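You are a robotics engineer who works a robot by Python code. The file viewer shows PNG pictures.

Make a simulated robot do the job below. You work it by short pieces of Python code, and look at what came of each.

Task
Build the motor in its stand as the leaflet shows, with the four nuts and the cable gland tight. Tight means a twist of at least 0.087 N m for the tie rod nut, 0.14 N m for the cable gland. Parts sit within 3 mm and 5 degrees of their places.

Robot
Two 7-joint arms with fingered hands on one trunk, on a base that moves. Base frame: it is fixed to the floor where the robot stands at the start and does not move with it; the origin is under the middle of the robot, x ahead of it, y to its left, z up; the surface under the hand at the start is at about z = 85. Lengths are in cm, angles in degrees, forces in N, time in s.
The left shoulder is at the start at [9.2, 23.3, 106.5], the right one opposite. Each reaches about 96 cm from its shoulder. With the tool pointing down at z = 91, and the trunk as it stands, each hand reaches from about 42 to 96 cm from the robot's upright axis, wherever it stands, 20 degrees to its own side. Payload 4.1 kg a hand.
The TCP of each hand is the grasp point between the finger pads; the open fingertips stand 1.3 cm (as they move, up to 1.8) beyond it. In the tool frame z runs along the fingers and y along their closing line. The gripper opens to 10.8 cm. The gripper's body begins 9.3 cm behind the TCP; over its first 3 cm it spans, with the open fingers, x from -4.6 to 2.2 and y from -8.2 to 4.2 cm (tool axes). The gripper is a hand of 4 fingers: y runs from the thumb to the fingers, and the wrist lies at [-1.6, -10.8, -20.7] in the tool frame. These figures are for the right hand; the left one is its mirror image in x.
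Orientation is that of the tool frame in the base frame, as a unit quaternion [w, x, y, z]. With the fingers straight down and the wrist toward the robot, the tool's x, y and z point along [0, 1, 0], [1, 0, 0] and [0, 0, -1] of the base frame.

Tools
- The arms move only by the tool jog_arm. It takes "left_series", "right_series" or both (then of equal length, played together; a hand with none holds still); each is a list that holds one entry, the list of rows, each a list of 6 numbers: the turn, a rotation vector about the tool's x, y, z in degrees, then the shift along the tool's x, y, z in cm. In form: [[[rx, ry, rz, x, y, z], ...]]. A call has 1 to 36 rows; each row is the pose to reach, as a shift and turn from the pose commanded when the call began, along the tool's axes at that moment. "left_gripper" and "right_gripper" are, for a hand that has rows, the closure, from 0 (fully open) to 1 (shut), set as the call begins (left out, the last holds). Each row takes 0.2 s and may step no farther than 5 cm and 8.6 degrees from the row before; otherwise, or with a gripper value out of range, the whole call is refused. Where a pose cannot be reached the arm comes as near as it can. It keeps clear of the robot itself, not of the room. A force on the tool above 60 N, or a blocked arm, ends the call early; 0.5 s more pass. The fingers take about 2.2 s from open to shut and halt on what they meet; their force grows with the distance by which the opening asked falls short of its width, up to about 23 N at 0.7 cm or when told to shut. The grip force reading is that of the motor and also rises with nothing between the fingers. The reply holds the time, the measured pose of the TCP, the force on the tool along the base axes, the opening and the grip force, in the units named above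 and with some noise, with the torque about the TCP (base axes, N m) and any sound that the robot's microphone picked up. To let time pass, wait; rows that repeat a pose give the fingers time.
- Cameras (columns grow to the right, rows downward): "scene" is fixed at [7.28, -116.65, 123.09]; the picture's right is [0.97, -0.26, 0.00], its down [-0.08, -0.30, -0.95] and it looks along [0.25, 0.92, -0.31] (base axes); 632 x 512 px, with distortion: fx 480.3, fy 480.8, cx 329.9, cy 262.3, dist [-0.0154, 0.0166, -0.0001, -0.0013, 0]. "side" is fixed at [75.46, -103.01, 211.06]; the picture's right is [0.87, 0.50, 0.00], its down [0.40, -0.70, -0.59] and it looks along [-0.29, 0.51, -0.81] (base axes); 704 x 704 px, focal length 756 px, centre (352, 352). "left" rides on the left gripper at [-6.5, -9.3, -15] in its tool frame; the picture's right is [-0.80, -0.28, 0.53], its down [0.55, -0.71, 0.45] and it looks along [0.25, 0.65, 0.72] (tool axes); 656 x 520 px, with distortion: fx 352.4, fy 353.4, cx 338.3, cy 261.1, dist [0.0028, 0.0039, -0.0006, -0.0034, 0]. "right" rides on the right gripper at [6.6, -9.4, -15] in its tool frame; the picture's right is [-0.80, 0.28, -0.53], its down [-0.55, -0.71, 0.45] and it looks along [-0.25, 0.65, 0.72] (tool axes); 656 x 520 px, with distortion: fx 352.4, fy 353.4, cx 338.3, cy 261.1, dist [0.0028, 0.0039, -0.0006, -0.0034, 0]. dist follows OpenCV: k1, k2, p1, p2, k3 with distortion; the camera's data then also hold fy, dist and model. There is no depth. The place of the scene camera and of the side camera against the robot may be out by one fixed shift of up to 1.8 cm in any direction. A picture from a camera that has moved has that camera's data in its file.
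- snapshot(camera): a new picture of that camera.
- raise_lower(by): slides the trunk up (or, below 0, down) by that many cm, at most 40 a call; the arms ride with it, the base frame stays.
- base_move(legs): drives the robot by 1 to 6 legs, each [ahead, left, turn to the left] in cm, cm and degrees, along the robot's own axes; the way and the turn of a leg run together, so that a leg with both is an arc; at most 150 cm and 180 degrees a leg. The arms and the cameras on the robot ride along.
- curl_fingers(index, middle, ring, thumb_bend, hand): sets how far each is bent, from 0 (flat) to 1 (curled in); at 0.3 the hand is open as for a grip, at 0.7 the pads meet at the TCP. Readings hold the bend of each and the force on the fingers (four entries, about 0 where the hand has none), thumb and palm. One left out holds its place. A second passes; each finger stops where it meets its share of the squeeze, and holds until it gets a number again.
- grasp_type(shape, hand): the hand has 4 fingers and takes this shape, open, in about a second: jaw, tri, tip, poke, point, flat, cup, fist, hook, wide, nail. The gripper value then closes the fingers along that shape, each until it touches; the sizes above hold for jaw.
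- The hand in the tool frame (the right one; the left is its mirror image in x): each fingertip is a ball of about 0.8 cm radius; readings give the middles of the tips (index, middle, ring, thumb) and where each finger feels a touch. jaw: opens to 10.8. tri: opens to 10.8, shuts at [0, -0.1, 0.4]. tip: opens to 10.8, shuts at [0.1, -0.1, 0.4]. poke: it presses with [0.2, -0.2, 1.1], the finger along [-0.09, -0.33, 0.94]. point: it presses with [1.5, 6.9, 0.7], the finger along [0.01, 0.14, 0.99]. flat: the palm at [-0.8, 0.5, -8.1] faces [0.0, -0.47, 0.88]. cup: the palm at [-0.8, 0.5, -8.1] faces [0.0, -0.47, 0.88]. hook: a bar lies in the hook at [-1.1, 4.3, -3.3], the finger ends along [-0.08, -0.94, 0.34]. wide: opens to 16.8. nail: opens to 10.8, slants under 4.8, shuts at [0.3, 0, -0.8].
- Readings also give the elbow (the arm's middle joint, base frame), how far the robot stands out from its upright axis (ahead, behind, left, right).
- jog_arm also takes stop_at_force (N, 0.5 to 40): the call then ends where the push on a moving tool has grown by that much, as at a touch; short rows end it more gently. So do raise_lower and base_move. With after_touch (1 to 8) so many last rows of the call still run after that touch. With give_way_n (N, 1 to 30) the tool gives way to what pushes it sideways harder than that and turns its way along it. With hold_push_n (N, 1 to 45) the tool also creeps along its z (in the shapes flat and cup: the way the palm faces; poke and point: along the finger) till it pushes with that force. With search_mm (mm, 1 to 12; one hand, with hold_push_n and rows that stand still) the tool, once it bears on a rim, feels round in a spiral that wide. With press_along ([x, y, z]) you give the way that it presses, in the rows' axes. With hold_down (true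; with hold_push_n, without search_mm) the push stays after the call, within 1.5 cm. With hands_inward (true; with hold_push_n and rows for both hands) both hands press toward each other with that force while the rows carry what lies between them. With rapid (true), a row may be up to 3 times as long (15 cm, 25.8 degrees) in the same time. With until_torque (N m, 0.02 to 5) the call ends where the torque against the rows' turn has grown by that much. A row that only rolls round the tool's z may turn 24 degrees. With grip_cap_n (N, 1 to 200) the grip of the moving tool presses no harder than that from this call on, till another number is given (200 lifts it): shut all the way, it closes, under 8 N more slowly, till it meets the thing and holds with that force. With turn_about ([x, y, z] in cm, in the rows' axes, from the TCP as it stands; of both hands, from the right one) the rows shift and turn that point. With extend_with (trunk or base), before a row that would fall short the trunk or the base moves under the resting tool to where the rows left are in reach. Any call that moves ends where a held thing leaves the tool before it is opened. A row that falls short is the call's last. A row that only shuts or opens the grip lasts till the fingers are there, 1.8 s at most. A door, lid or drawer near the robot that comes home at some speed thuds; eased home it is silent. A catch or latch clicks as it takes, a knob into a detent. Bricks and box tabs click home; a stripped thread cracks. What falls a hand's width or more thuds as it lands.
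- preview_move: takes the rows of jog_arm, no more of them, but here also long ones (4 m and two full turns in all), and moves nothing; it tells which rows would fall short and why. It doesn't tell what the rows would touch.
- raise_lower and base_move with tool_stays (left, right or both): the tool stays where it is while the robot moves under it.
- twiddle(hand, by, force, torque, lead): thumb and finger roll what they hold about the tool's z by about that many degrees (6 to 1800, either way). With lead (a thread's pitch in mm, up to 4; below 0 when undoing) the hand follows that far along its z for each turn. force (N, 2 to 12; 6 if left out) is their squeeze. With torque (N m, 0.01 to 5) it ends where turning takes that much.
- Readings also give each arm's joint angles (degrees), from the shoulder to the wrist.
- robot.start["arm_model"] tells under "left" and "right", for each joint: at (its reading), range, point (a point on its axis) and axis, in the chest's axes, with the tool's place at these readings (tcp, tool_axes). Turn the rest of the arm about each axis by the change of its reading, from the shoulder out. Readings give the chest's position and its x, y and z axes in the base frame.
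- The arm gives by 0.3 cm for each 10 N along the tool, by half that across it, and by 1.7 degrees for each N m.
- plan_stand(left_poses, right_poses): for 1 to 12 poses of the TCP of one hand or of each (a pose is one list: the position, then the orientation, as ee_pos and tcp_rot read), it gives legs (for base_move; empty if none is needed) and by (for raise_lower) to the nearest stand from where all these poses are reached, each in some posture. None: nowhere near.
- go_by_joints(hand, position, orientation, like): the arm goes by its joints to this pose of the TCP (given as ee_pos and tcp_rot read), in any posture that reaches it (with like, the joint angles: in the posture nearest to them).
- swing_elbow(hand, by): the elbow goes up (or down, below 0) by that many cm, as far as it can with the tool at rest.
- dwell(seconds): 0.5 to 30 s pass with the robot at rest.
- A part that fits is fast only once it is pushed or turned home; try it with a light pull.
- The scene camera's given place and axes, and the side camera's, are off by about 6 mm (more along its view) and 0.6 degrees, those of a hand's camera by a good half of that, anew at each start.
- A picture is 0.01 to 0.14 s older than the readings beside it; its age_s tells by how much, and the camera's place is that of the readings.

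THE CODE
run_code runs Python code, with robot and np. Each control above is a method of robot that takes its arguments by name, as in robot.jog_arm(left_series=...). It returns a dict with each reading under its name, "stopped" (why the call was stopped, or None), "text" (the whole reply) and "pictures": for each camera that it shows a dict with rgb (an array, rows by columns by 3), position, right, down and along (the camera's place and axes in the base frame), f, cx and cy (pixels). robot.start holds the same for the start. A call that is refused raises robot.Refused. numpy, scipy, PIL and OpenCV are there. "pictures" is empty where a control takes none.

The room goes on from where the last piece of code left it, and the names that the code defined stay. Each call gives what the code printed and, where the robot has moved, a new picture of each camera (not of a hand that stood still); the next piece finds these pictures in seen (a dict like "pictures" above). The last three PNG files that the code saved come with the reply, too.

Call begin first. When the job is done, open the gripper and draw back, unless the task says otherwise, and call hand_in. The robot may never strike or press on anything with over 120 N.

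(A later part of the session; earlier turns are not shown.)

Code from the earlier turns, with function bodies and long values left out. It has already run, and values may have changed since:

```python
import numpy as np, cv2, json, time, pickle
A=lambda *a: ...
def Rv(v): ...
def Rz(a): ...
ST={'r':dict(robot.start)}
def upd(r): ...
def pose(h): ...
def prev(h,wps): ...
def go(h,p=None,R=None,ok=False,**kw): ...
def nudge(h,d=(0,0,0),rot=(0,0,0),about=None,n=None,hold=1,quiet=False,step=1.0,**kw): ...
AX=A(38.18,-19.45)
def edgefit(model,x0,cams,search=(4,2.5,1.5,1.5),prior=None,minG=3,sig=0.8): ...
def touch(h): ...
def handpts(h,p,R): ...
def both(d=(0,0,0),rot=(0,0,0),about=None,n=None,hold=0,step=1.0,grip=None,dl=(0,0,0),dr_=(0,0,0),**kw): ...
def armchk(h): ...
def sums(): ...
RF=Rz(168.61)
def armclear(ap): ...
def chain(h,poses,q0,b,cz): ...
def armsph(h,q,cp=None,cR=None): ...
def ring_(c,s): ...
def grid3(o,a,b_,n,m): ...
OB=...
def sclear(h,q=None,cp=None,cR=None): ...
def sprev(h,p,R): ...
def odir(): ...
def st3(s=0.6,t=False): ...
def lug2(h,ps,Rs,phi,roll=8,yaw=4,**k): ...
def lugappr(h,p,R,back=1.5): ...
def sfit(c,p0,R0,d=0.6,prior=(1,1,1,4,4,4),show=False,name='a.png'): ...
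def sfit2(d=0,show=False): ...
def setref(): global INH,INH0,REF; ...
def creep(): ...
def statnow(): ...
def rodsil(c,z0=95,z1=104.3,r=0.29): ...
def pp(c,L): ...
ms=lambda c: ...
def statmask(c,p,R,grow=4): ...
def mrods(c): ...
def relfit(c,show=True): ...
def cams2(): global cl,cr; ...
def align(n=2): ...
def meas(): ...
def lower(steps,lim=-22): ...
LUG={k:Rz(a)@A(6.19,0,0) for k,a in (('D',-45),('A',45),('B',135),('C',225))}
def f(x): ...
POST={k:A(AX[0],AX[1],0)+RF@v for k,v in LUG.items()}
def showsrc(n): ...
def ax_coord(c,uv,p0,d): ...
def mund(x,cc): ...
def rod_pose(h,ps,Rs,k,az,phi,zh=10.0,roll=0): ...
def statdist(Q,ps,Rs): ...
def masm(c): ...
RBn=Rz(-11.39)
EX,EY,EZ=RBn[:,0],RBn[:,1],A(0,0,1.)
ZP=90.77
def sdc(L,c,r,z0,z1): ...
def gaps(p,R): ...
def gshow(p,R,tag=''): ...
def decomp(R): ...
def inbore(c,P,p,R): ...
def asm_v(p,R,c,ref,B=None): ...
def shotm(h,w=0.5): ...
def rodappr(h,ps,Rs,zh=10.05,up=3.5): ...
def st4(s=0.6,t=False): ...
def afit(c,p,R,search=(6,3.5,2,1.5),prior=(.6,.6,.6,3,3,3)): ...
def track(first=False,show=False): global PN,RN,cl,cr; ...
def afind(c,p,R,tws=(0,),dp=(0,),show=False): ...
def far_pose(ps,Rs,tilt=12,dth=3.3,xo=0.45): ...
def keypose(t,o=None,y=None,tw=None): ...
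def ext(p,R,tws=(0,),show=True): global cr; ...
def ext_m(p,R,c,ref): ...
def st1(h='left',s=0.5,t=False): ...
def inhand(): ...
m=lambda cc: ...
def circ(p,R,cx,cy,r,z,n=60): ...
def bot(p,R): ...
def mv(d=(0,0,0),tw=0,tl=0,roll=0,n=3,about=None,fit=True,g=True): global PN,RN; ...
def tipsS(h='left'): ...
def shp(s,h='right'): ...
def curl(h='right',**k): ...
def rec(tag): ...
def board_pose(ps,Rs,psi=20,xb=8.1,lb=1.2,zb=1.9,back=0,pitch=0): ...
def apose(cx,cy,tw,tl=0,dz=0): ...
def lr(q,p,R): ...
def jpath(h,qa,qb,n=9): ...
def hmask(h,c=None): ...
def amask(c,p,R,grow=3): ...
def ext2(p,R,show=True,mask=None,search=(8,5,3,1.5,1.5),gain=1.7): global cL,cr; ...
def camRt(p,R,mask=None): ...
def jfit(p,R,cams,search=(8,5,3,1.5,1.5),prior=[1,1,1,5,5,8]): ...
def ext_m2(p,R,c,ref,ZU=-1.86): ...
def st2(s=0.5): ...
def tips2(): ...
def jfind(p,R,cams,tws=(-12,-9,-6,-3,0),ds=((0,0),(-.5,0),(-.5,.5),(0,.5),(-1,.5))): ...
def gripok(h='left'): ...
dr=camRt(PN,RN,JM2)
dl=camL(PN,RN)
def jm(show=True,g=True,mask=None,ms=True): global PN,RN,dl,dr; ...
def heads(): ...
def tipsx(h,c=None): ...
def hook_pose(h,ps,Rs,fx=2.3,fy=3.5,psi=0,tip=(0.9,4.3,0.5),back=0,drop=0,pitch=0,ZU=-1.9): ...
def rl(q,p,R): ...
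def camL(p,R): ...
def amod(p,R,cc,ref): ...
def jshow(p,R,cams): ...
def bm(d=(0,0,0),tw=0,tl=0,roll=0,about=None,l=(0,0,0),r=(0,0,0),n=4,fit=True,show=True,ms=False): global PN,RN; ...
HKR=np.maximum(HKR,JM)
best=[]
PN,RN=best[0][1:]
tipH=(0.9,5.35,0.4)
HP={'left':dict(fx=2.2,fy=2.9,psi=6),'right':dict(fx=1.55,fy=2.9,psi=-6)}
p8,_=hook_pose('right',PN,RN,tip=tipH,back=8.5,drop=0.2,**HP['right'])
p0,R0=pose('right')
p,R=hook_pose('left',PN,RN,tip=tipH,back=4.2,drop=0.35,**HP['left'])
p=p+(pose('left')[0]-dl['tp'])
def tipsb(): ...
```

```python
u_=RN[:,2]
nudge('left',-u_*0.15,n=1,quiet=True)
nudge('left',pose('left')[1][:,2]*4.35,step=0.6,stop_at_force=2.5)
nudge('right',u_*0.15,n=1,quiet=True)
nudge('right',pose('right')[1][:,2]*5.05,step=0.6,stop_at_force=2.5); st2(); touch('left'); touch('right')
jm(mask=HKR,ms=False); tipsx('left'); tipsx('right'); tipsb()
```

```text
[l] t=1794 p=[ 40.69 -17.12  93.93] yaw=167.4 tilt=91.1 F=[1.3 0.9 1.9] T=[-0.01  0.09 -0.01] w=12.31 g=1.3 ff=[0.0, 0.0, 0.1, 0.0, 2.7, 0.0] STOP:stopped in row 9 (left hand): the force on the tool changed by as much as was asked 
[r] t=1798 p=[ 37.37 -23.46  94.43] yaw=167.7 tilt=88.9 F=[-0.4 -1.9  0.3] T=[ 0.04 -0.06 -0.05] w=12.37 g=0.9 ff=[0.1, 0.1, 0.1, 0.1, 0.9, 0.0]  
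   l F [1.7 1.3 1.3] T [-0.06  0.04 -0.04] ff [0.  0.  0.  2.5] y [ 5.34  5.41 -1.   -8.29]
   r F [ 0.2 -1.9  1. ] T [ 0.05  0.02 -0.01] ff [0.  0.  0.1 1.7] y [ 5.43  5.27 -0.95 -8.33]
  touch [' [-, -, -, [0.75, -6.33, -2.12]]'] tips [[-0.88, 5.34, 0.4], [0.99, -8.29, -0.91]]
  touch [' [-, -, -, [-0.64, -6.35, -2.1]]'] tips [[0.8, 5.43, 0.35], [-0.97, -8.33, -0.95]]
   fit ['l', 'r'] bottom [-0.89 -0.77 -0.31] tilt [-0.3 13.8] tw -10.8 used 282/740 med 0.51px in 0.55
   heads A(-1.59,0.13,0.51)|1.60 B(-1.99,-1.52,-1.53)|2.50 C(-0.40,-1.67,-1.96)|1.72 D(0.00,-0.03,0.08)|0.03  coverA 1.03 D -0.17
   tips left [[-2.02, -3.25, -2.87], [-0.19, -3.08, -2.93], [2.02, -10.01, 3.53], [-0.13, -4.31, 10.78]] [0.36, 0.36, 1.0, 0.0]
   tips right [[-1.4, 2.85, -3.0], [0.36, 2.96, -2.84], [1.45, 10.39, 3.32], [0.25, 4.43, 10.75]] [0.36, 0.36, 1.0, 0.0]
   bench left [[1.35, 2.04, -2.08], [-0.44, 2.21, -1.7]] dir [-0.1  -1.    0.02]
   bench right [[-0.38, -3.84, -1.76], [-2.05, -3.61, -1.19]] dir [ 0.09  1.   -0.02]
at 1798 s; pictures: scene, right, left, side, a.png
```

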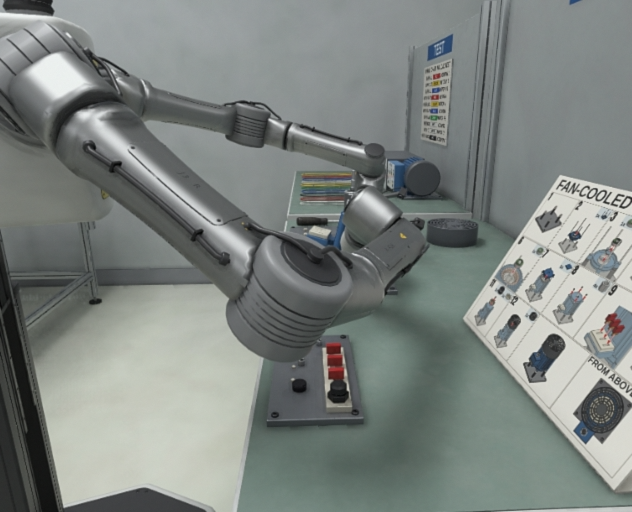

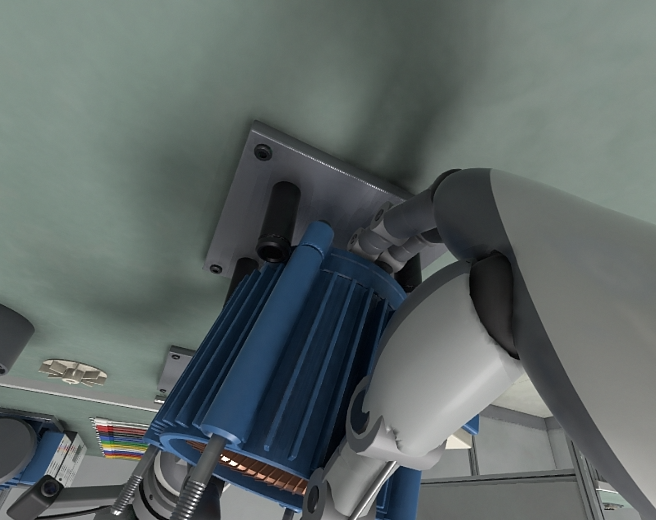

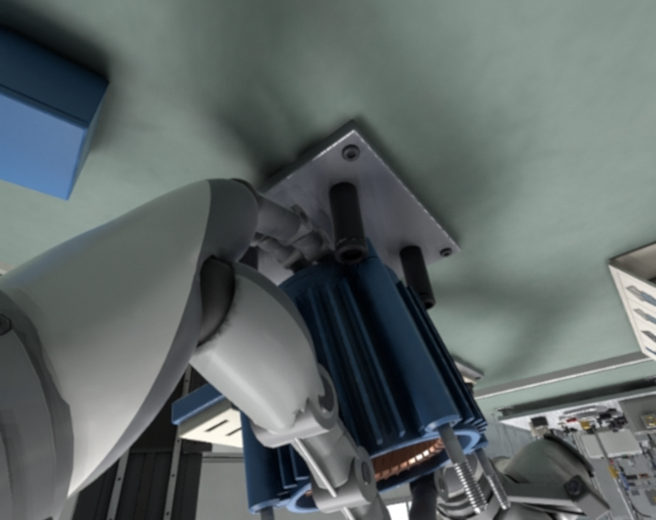

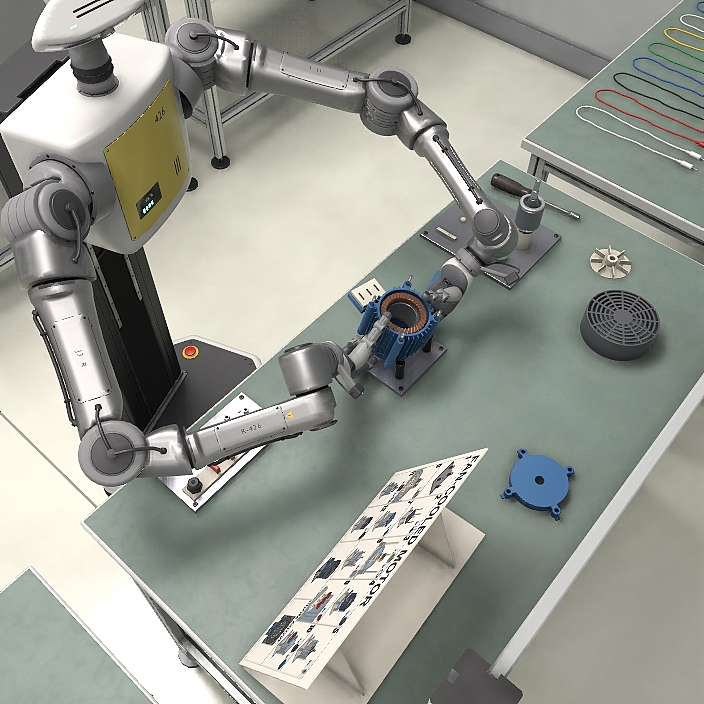

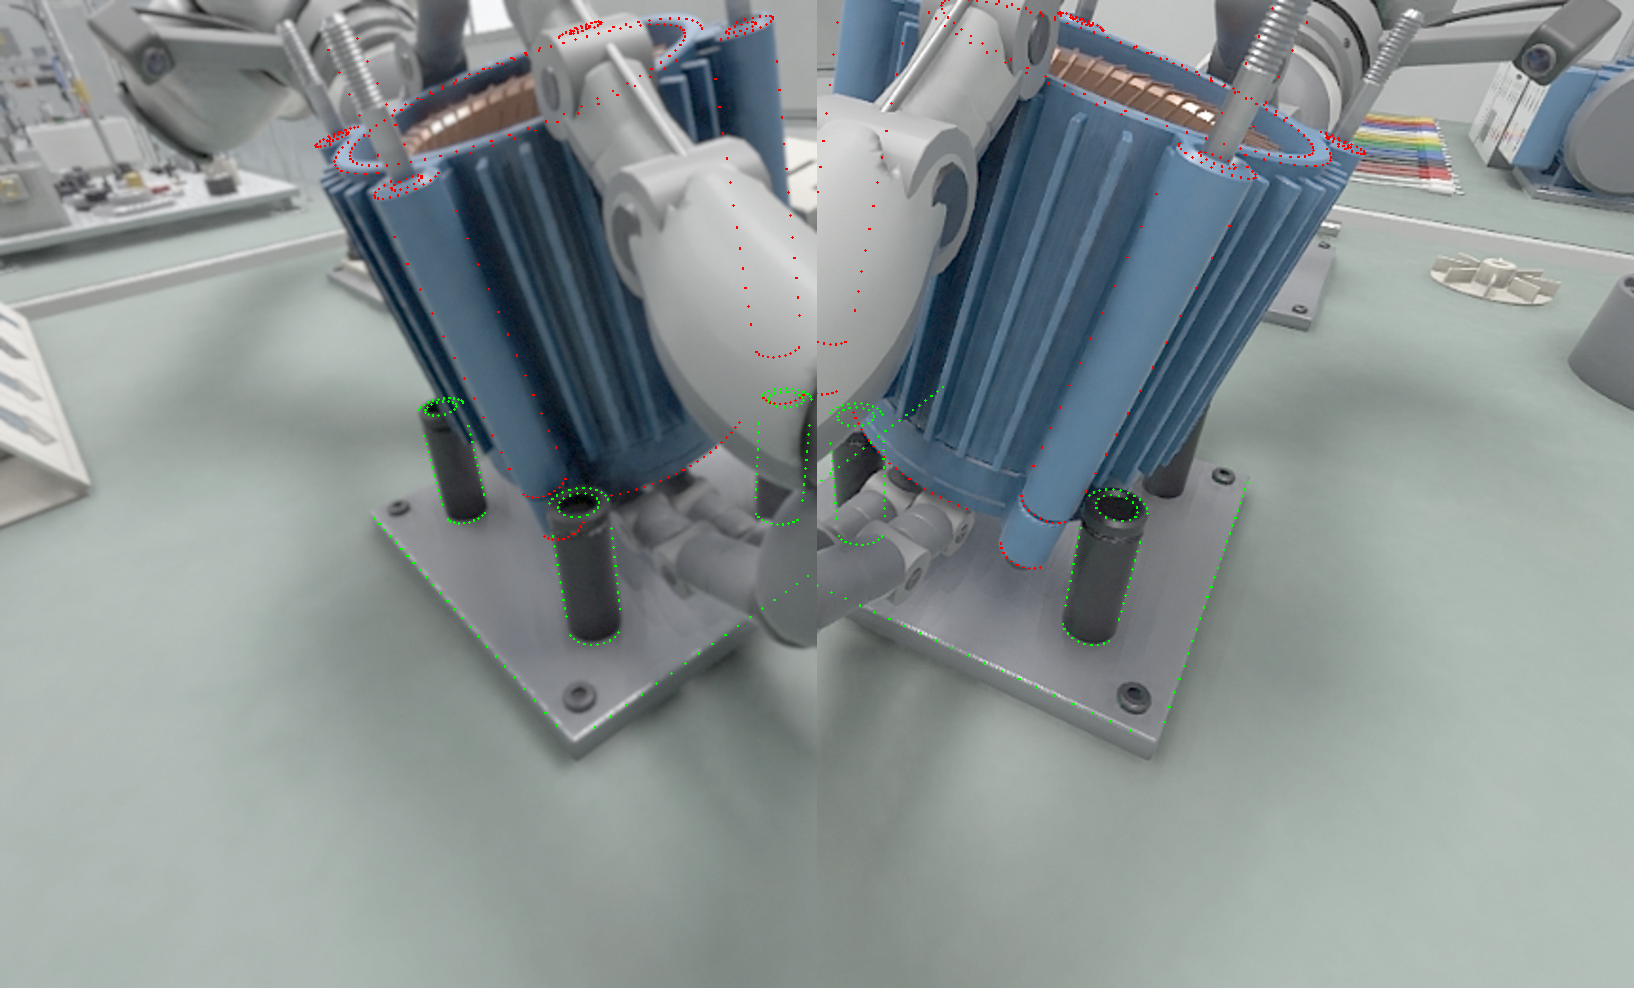

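```python
both(n=2,hold=2,dl=u_*0.4,dr_=u_*0.45); st2()
both(n=2,hold=2,dl=u_*0.25,dr_=u_*0.25); st2(); jm(mask=HKR,ms=False,show=False); tipsx('left'); tipsx('right')
```

```text
l F [-0.9 -0.  -3.1] T [-0.05  0.02  0.  ] ff [0.9 2.5 0.  0.8] y [ 5.48  5.35 -1.   -8.15]
   r F [-0.7  0.1 -4.9] T [ 0.09 -0.03 -0.01] ff [3.4 2.9 0.  0.3] y [ 5.35  5.25 -0.95 -8.29]
   l F [-1.5  0.5 -8.8] T [ 0.02 -0.08  0.03] ff [4.8 5.4 0.  0. ] y [ 5.37  5.4  -1.   -8.28]
   r F [ -3.1  -1.2 -10.2] T [-0.06  0.02  0.  ] ff [5.8 5.6 0.  0. ] y [ 5.38  5.3  -0.95 -8.29]
   fit ['l', 'r'] bottom [-0.81 -0.71 -0.3 ] tilt [ 0.4 13.4] tw -10.6 used 284/740 med 0.55px in 0.54
   heads A(-1.51,0.17,0.44)|1.52 B(-1.90,-1.44,-1.57)|2.38 C(-0.32,-1.59,-1.89)|1.62 D(0.07,0.02,0.12)|0.07  coverA 0.93 D -0.17
   tips left [[-2.04, -3.14, -2.57], [0.03, -2.89, -2.58], [1.93, -10.0, 3.82], [-0.15, -4.29, 11.09]] [0.35, 0.35, 1.0, 0.01]
   tips right [[-1.41, 2.9, -2.54], [0.44, 2.95, -2.44], [1.5, 10.41, 3.88], [0.23, 4.29, 11.16]] [0.35, 0.36, 1.0, 0.0]
at 1802 s; pictures: scene, right, left, side
```

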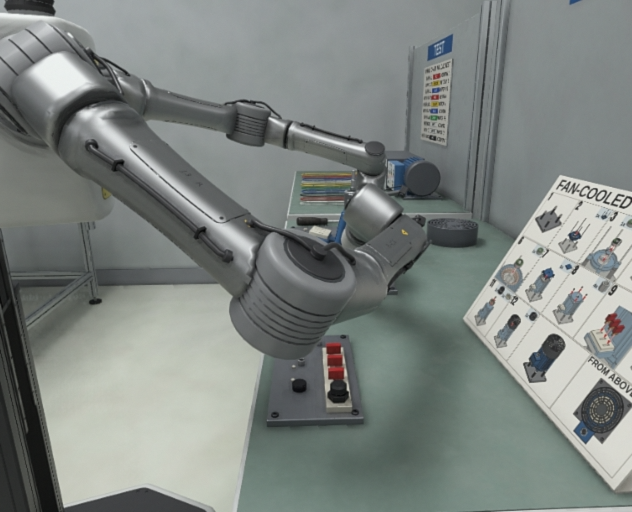

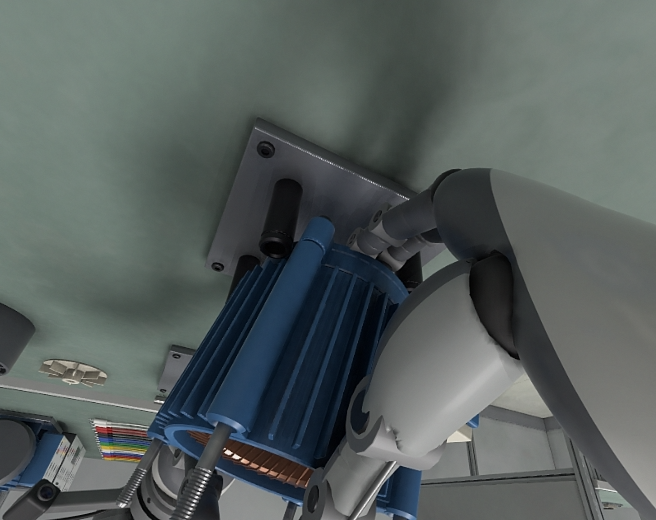

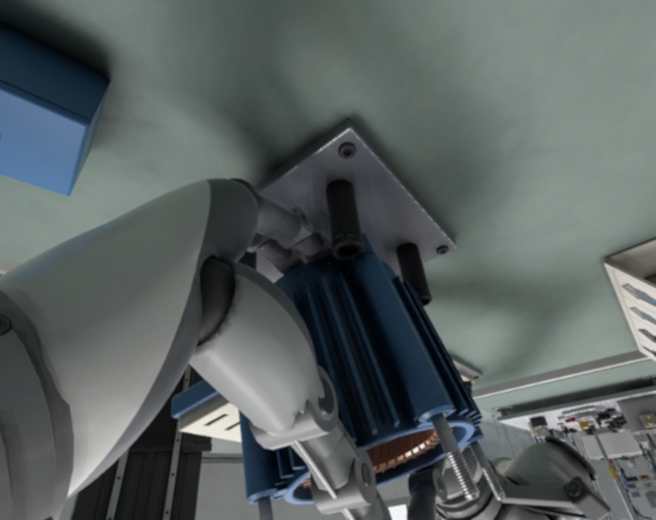

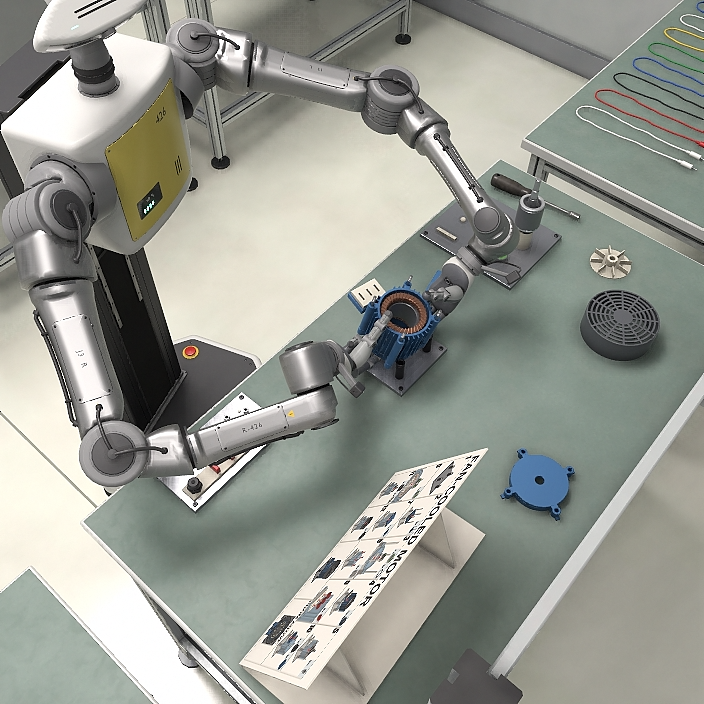

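```python
r=upd(robot.dwell(seconds=1.0)); st2()
jm(True,mask=HKR,ms=False); tipsx('left'); tipsx('right')
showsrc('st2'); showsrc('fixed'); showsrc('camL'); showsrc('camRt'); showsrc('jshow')
```

```text
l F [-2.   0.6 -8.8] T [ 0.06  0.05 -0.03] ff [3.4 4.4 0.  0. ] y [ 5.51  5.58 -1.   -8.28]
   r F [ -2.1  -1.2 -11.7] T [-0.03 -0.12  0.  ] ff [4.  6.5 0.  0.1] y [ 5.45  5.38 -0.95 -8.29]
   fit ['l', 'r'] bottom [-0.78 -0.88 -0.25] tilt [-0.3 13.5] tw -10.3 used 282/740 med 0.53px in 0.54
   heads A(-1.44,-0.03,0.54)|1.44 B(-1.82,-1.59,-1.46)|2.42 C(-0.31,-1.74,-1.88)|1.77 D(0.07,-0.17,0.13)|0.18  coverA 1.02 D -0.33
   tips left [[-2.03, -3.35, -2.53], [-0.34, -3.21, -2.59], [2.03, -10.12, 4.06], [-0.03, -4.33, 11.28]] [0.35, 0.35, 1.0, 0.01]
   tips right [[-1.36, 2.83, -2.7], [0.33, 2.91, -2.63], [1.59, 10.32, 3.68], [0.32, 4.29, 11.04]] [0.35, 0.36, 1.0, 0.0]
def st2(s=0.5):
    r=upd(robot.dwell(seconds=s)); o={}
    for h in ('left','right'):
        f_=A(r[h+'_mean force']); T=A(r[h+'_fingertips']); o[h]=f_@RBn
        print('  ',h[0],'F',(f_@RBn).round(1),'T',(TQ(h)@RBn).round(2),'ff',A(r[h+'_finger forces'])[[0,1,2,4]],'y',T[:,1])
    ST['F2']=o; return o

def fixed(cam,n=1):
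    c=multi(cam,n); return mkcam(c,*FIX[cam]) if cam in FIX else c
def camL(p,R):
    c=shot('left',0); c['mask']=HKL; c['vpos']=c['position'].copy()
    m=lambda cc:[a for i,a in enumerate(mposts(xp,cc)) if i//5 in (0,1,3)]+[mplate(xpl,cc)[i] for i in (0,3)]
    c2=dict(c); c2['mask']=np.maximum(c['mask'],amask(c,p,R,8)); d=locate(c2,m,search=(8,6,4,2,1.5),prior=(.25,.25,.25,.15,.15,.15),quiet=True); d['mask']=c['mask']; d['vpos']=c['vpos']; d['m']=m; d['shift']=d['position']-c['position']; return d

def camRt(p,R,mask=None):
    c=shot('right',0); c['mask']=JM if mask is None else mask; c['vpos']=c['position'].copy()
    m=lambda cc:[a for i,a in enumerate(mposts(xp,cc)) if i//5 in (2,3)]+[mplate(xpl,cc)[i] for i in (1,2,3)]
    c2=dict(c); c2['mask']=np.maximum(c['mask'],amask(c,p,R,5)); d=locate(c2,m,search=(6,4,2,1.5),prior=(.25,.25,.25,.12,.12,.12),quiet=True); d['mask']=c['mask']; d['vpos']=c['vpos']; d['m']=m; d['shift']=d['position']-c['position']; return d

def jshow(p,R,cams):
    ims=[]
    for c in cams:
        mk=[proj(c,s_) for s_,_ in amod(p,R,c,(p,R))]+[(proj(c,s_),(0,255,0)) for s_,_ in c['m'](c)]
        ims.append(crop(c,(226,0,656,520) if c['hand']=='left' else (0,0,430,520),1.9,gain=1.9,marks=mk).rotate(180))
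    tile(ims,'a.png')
at 1803 s; pictures: scene, side, a.png
```

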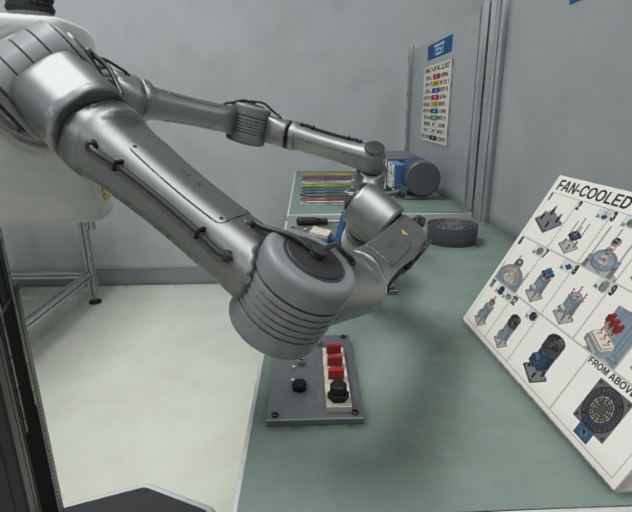

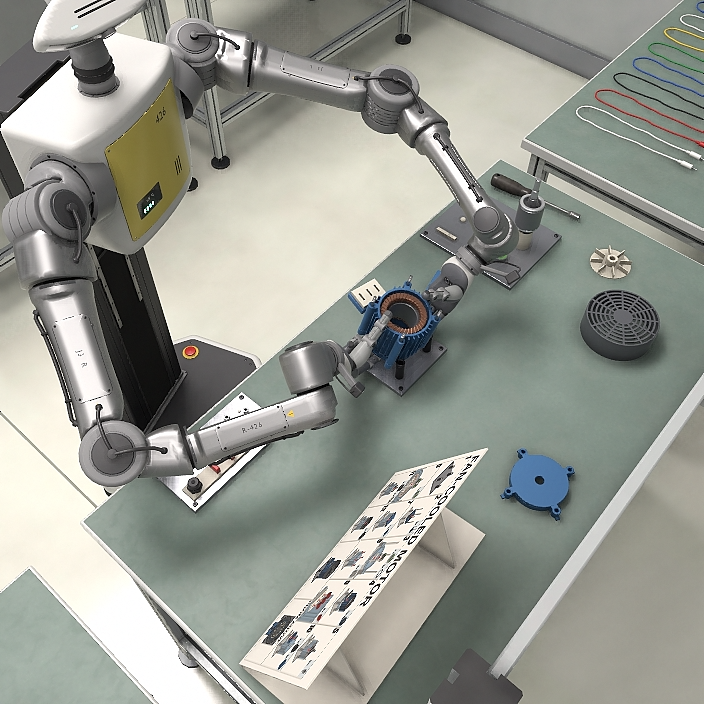

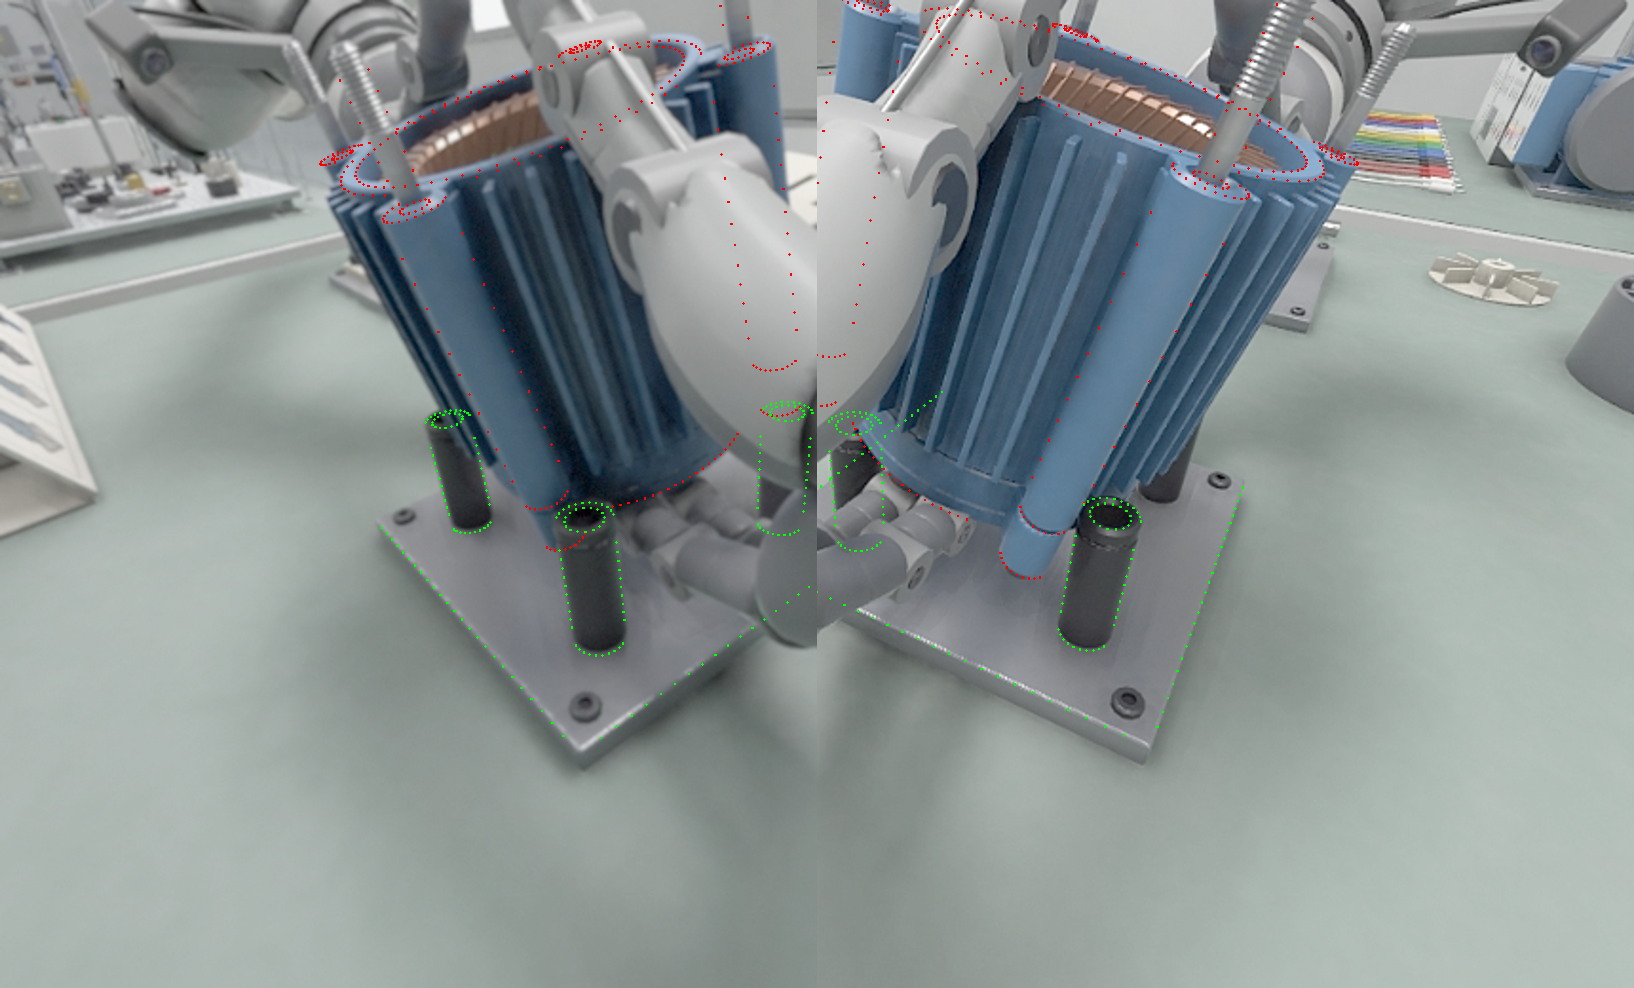

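```python
QD=A(*AX,ZP+0.1)+RBn@A(-4.38,4.38,0)
def hm(show=True,fit=True,**kw):
    bm(fit=False,**kw)
    if fit:
        jm(show,mask=HKR,ms=False); tipsx('left'); tipsx('right')
hm(l=(0,0,0.25),r=(0,0,0.2),show=False)
hm(tl=-3.5,about=QD)
```

```text
l F [ -2.2  -0.5 -15.6] T [0.03 0.2  0.02] ff [8.3 7.8 0.1 0. ] y [ 5.39  5.39 -1.   -8.28]
   r F [ -3.3  -0.2 -12.4] T [-0.03  0.08  0.04] ff [7.2 7.6 0.  0. ] y [ 5.5   5.47 -0.95 -8.29]
   fit ['l', 'r'] bottom [-0.66 -0.75 -0.32] tilt [-0.1 13. ] tw -10.9 used 308/740 med 0.62px in 0.48
   heads A(-1.38,0.16,0.41)|1.39 B(-1.76,-1.50,-1.51)|2.31 C(-0.14,-1.66,-1.90)|1.67 D(0.24,0.00,0.03)|0.24  coverA 0.85 D -0.28
   tips left [[-1.98, -3.19, -2.51], [0.05, -3.01, -2.48], [2.21, -9.95, 3.95], [0.04, -4.23, 11.19]] [0.35, 0.35, 1.0, 0.01]
   tips right [[-1.48, 2.82, -2.57], [0.48, 3.05, -2.51], [1.65, 10.38, 3.95], [0.36, 4.3, 11.25]] [0.35, 0.35, 1.0, 0.0]
   l F [  1.6  -0.  -12. ] T [-0.   -0.19  0.03] ff [3.2 8.8 0.  0. ] y [ 5.53  5.52 -1.   -8.28]
   r F [ -3.7  -1.  -14.6] T [-0.05  0.16  0.  ] ff [6.9 8.9 0.  0. ] y [ 5.35  5.36 -0.95 -8.29]
   fit ['l', 'r'] bottom [-0.34 -0.57 -0.15] tilt [-0.2  7.8] tw -14.3 used 279/842 med 0.64px in 0.48
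   heads A(-1.30,0.65,0.15)|1.45 B(-1.65,-1.52,-0.99)|2.24 C(0.50,-1.79,-1.31)|1.86 D(0.85,0.38,-0.18)|0.93  coverA 0.50 D -0.34
   tips left [[-1.52, -3.02, -2.62], [0.62, -2.59, -2.52], [2.72, -9.54, 4.06], [0.05, -3.99, 11.26]] [0.35, 0.35, 1.0, 0.01]
   tips right [[-1.48, 3.0, -2.43], [0.41, 3.31, -2.35], [1.07, 10.72, 4.04], [-0.07, 4.55, 11.3]] [0.36, 0.35, 1.0, 0.0]
at 1808 s; pictures: scene, right, left, side, a.png
```

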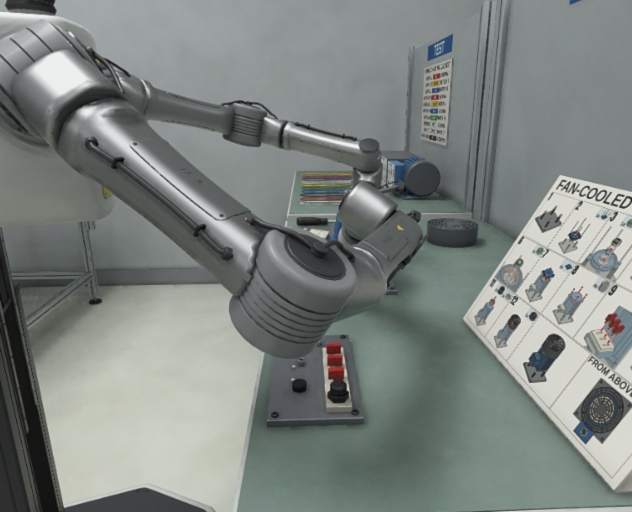

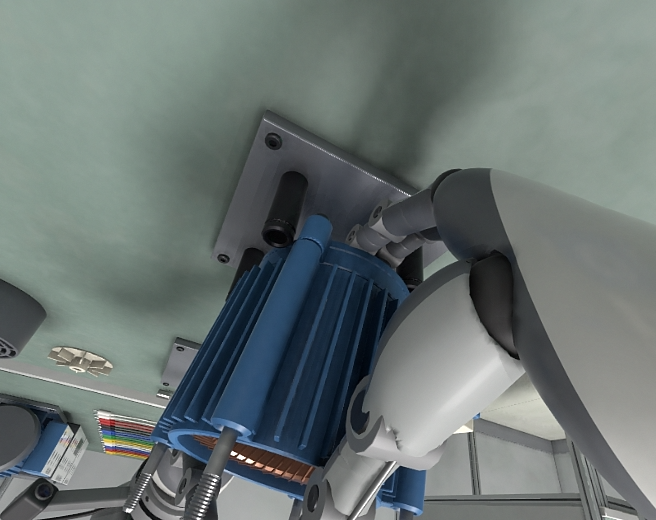

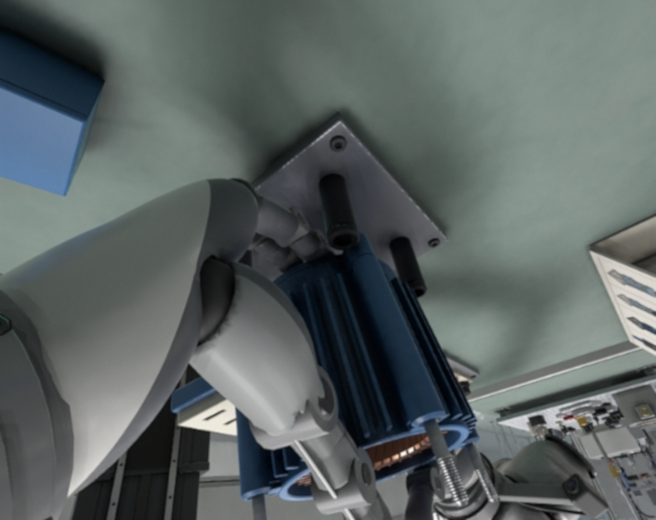

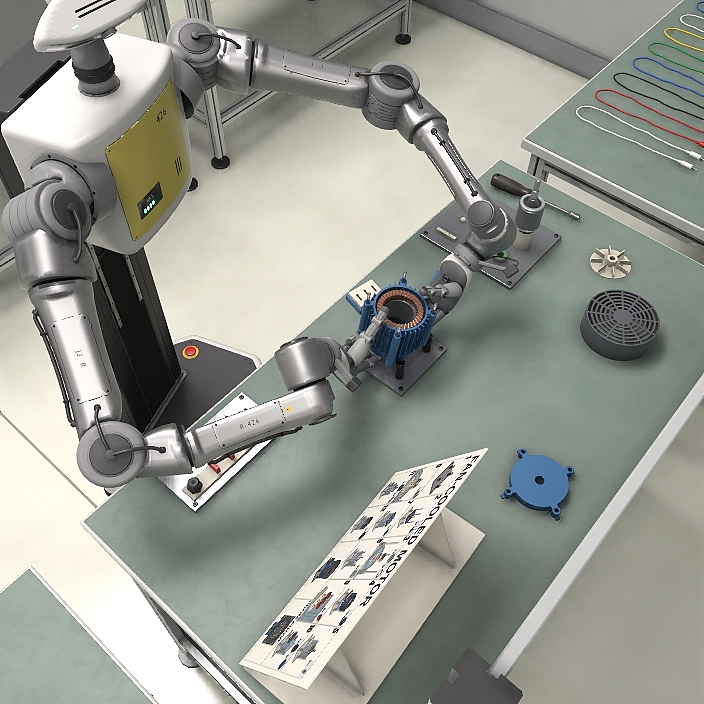

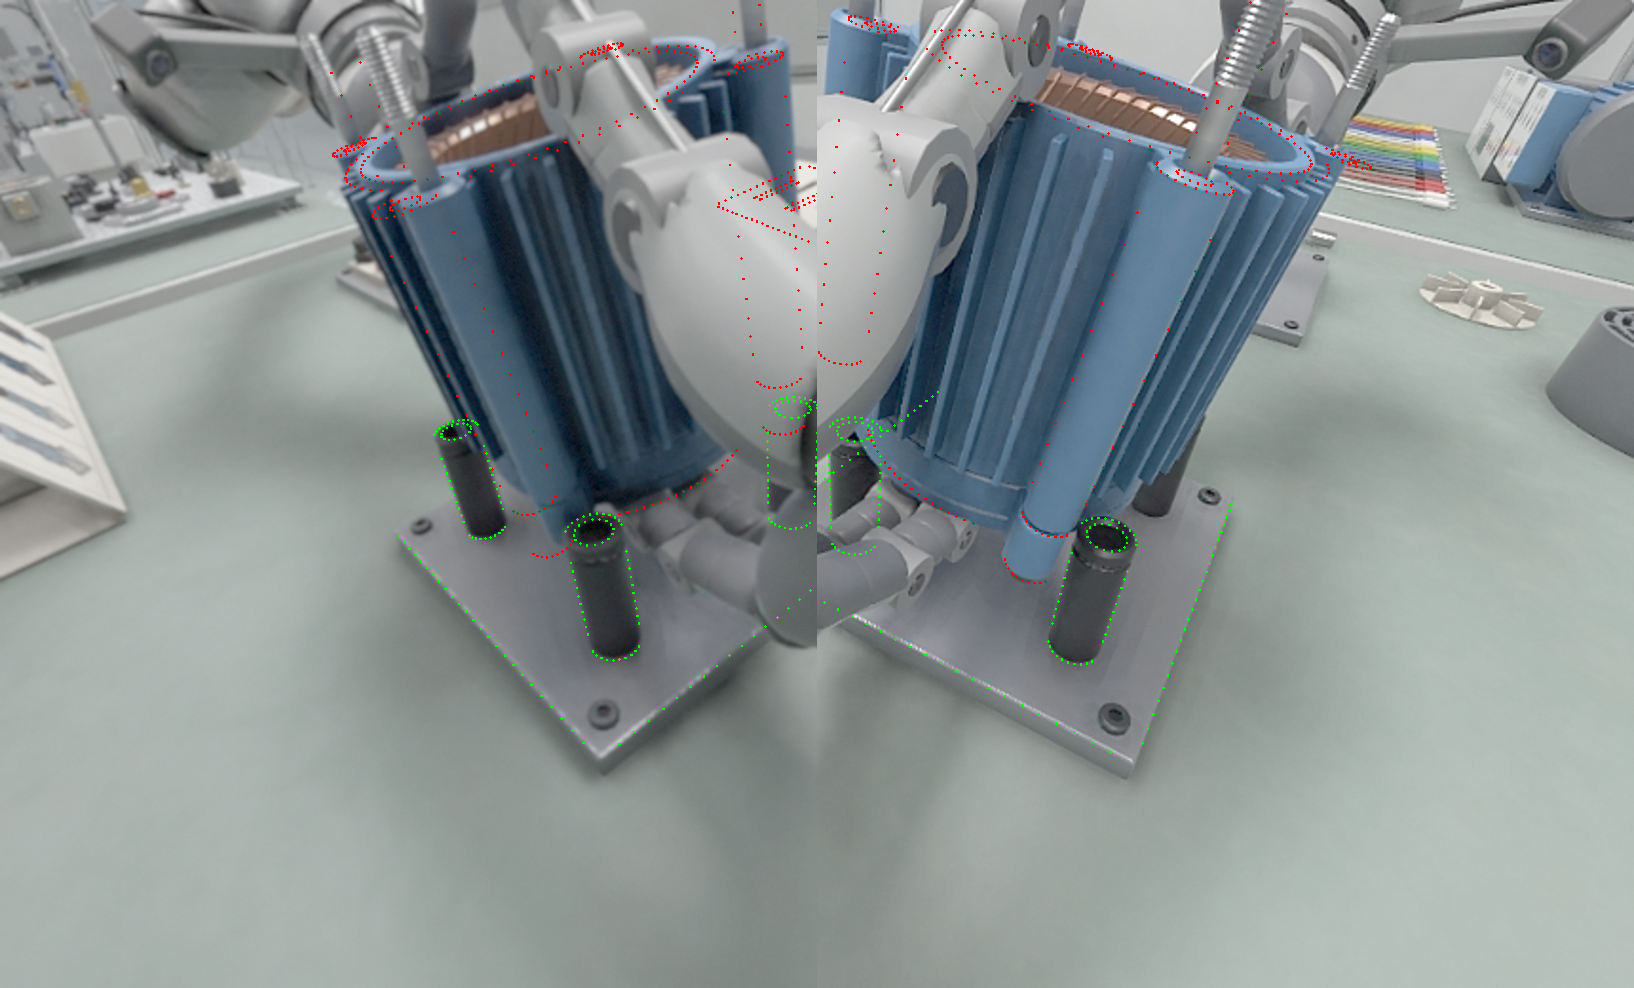

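```python
def dpose(tw,tl,roll,dz=0.05,dxy=(0,0)):
    R=Rv(EY*tl+EX*roll)@Rz(tw)@RF
    hd=POST['D']+A(0,0,ZP+dz)+RBn@A(*dxy,0)
    return hd-R@(LUG['D']+A(0,0,-2.13)),R
def dfind(cams,tw0,tl0,r0,dtw=(-2,0,2),dtl=(-1.5,0,1.5),dr_=(-1.5,0,1.5)):
    best=[]
    for a in dtw:
        for b in dtl:
            for c in dr_:
                if abs(a/2)+abs(b/1.5)+abs(c/1.5)>2: continue
                p0,R0=dpose(tw0+a,tl0+b,r0+c)
                x,inf=edgefit(lambda x,cc:amod(p0+x[:3],Rv(x[3:6])@R0,cc,(p0,R0)),np.zeros(6),cams,search=(7,4,2.5,1.5),prior=[.4,.4,.3,3,3,4])
                n=int(inf.split()[1].split('/')[0])*float(inf.split()[-1]); best.append((n,p0+x[:3],Rv(x[3:6])@R0))
    best.sort(key=lambda a:-a[0]); print([(round(b[0]),bot(b[1],b[2]).round(2).tolist(),decomp(b[2])[0][:2].round(1).tolist(),round(decomp(b[2])[1],1)) for b in best[:5]])
    return best[0][1:]
import time; t=time.time()
p,R=dfind([dl,dr],-10.5,9.5,0); PN,RN=jfit(p,R,[dl,dr],search=(3,2,1.5)); heads(); jshow(PN,RN,[dl,dr]); tipsx('left'); tipsx('right'); print(time.time()-t, dl['shift'],dr['shift'])
```

```text
[(164, [-0.68, -0.69, -0.06], [0.4, 7.5], np.float64(-10.3)), (159, [-0.71, -0.69, -0.05], [0.7, 7.8], np.float64(-10.3)), (158, [-0.73, -0.78, -0.01], [-0.6, 8.0], np.float64(-10.3)), (155, [-0.71, -0.78, -0.02], [-0.8, 7.8], np.float64(-10.4)), (154, [-0.73, -0.79, -0.02], [-0.8, 8.0], np.float64(-10.4))]
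   fit ['l', 'r'] bottom [-0.68 -0.68 -0.06] tilt [0.5 7.5] tw -10.3 used 303/718 med 0.53px in 0.56
   heads A(-1.41,0.18,0.15)|1.42 B(-1.63,-1.39,-0.98)|2.14 C(-0.06,-1.53,-1.12)|1.53 D(0.15,0.03,0.02)|0.15  coverA 0.82 D -0.22
   tips left [[-2.05, -3.07, -2.71], [0.11, -2.79, -2.61], [1.71, -9.96, 3.88], [-0.58, -4.32, 11.15]] [0.35, 0.35, 1.0, 0.01]
   tips right [[-1.58, 2.94, -2.45], [0.32, 3.1, -2.37], [1.49, 10.37, 4.12], [-0.1, 4.21, 11.3]] [0.36, 0.35, 1.0, 0.0]
9.115748882293701 [-0.12 -0.36 -0.09] [0.07 0.08 0.01]
at 1808 s; pictures: a.png
```

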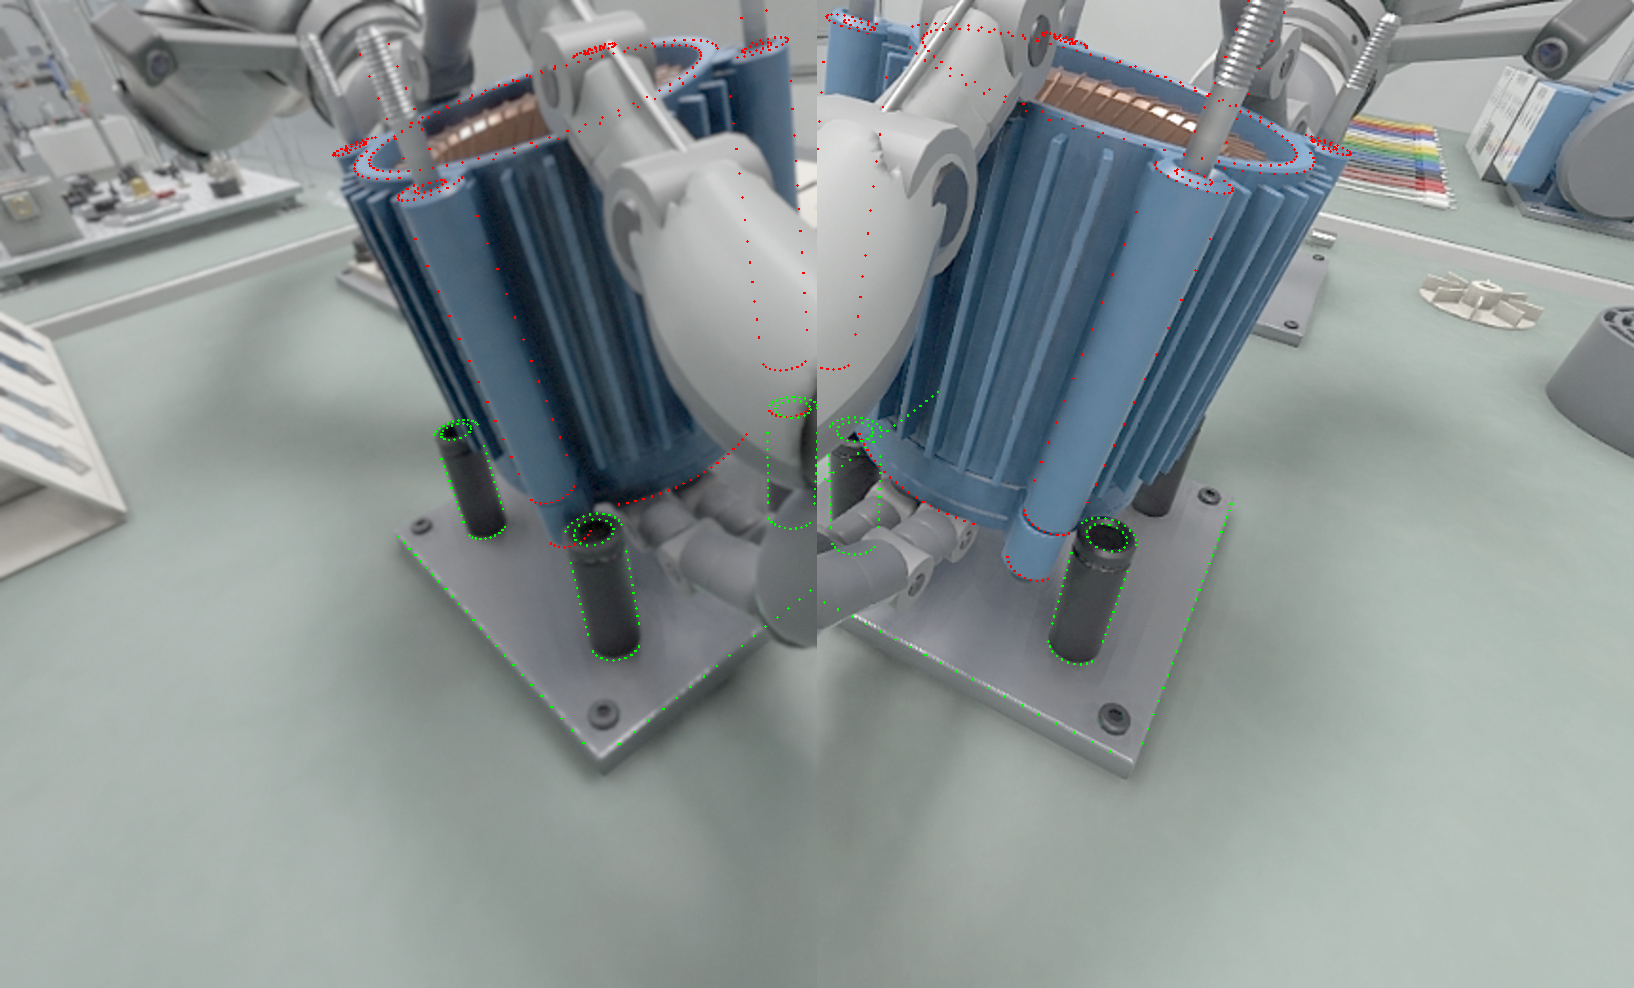

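```python
def hm(show=True,**kw):
    global PN,RN,dl,dr
    bm(fit=False,**kw)
    dr=camRt(PN,RN,HKR); dl=camL(PN,RN)
    tv,tw=decomp(RN)
    p,R=dfind([dl,dr],tw,tv[1],tv[0]); PN,RN=jfit(p,R,[dl,dr],search=(3,2,1.5)); heads(); tipsx('left'); tipsx('right')
    if show: jshow(PN,RN,[dl,dr])
hm(tl=-3.5,roll=-2,about=QD)
```

```text
l F [  0.6   0.2 -10.8] T [ 0.1   0.03 -0.02] ff [2.2 6.  0.  0.1] y [ 5.03  5.14 -1.   -8.28]
   r F [ -3.5  -0.3 -16.3] T [-0.03 -0.1   0.03] ff [8.3 7.6 0.  0. ] y [ 5.34  5.59 -0.95 -8.29]
[(141, [-0.77, -0.86, 0.41], [-0.8, 0.9], np.float64(-9.4)), (137, [-0.75, -0.81, 0.39], [-0.4, 0.8], np.float64(-9.5)), (130, [-0.78, -0.72, 0.36], [0.4, 1.2], np.float64(-9.7)), (123, [-0.85, -0.84, 0.47], [-1.6, 3.1], np.float64(-9.3)), (119, [-0.7, -0.57, 0.44], [-1.9, 0.7], np.float64(-10.5))]
   fit ['l', 'r'] bottom [-0.76 -0.85  0.41] tilt [-0.8  0.8] tw -9.4 used 260/718 med 0.58px in 0.51
   heads A(-1.42,-0.08,0.10)|1.42 B(-1.54,-1.52,-0.00)|2.16 C(-0.11,-1.63,-0.14)|1.63 D(0.01,-0.20,-0.04)|0.20  coverA 0.99 D -0.31
   tips left [[-2.5, -3.32, -2.46], [-0.24, -3.21, -2.34], [1.23, -10.48, 3.75], [-1.4, -4.94, 10.98]] [0.38, 0.37, 1.0, 0.01]
   tips right [[-1.38, 2.89, -2.49], [0.42, 3.03, -2.55], [1.34, 10.12, 4.38], [-0.76, 3.85, 11.32]] [0.36, 0.34, 1.0, 0.0]
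at 1810 s; pictures: scene, right, left, side, a.png
```

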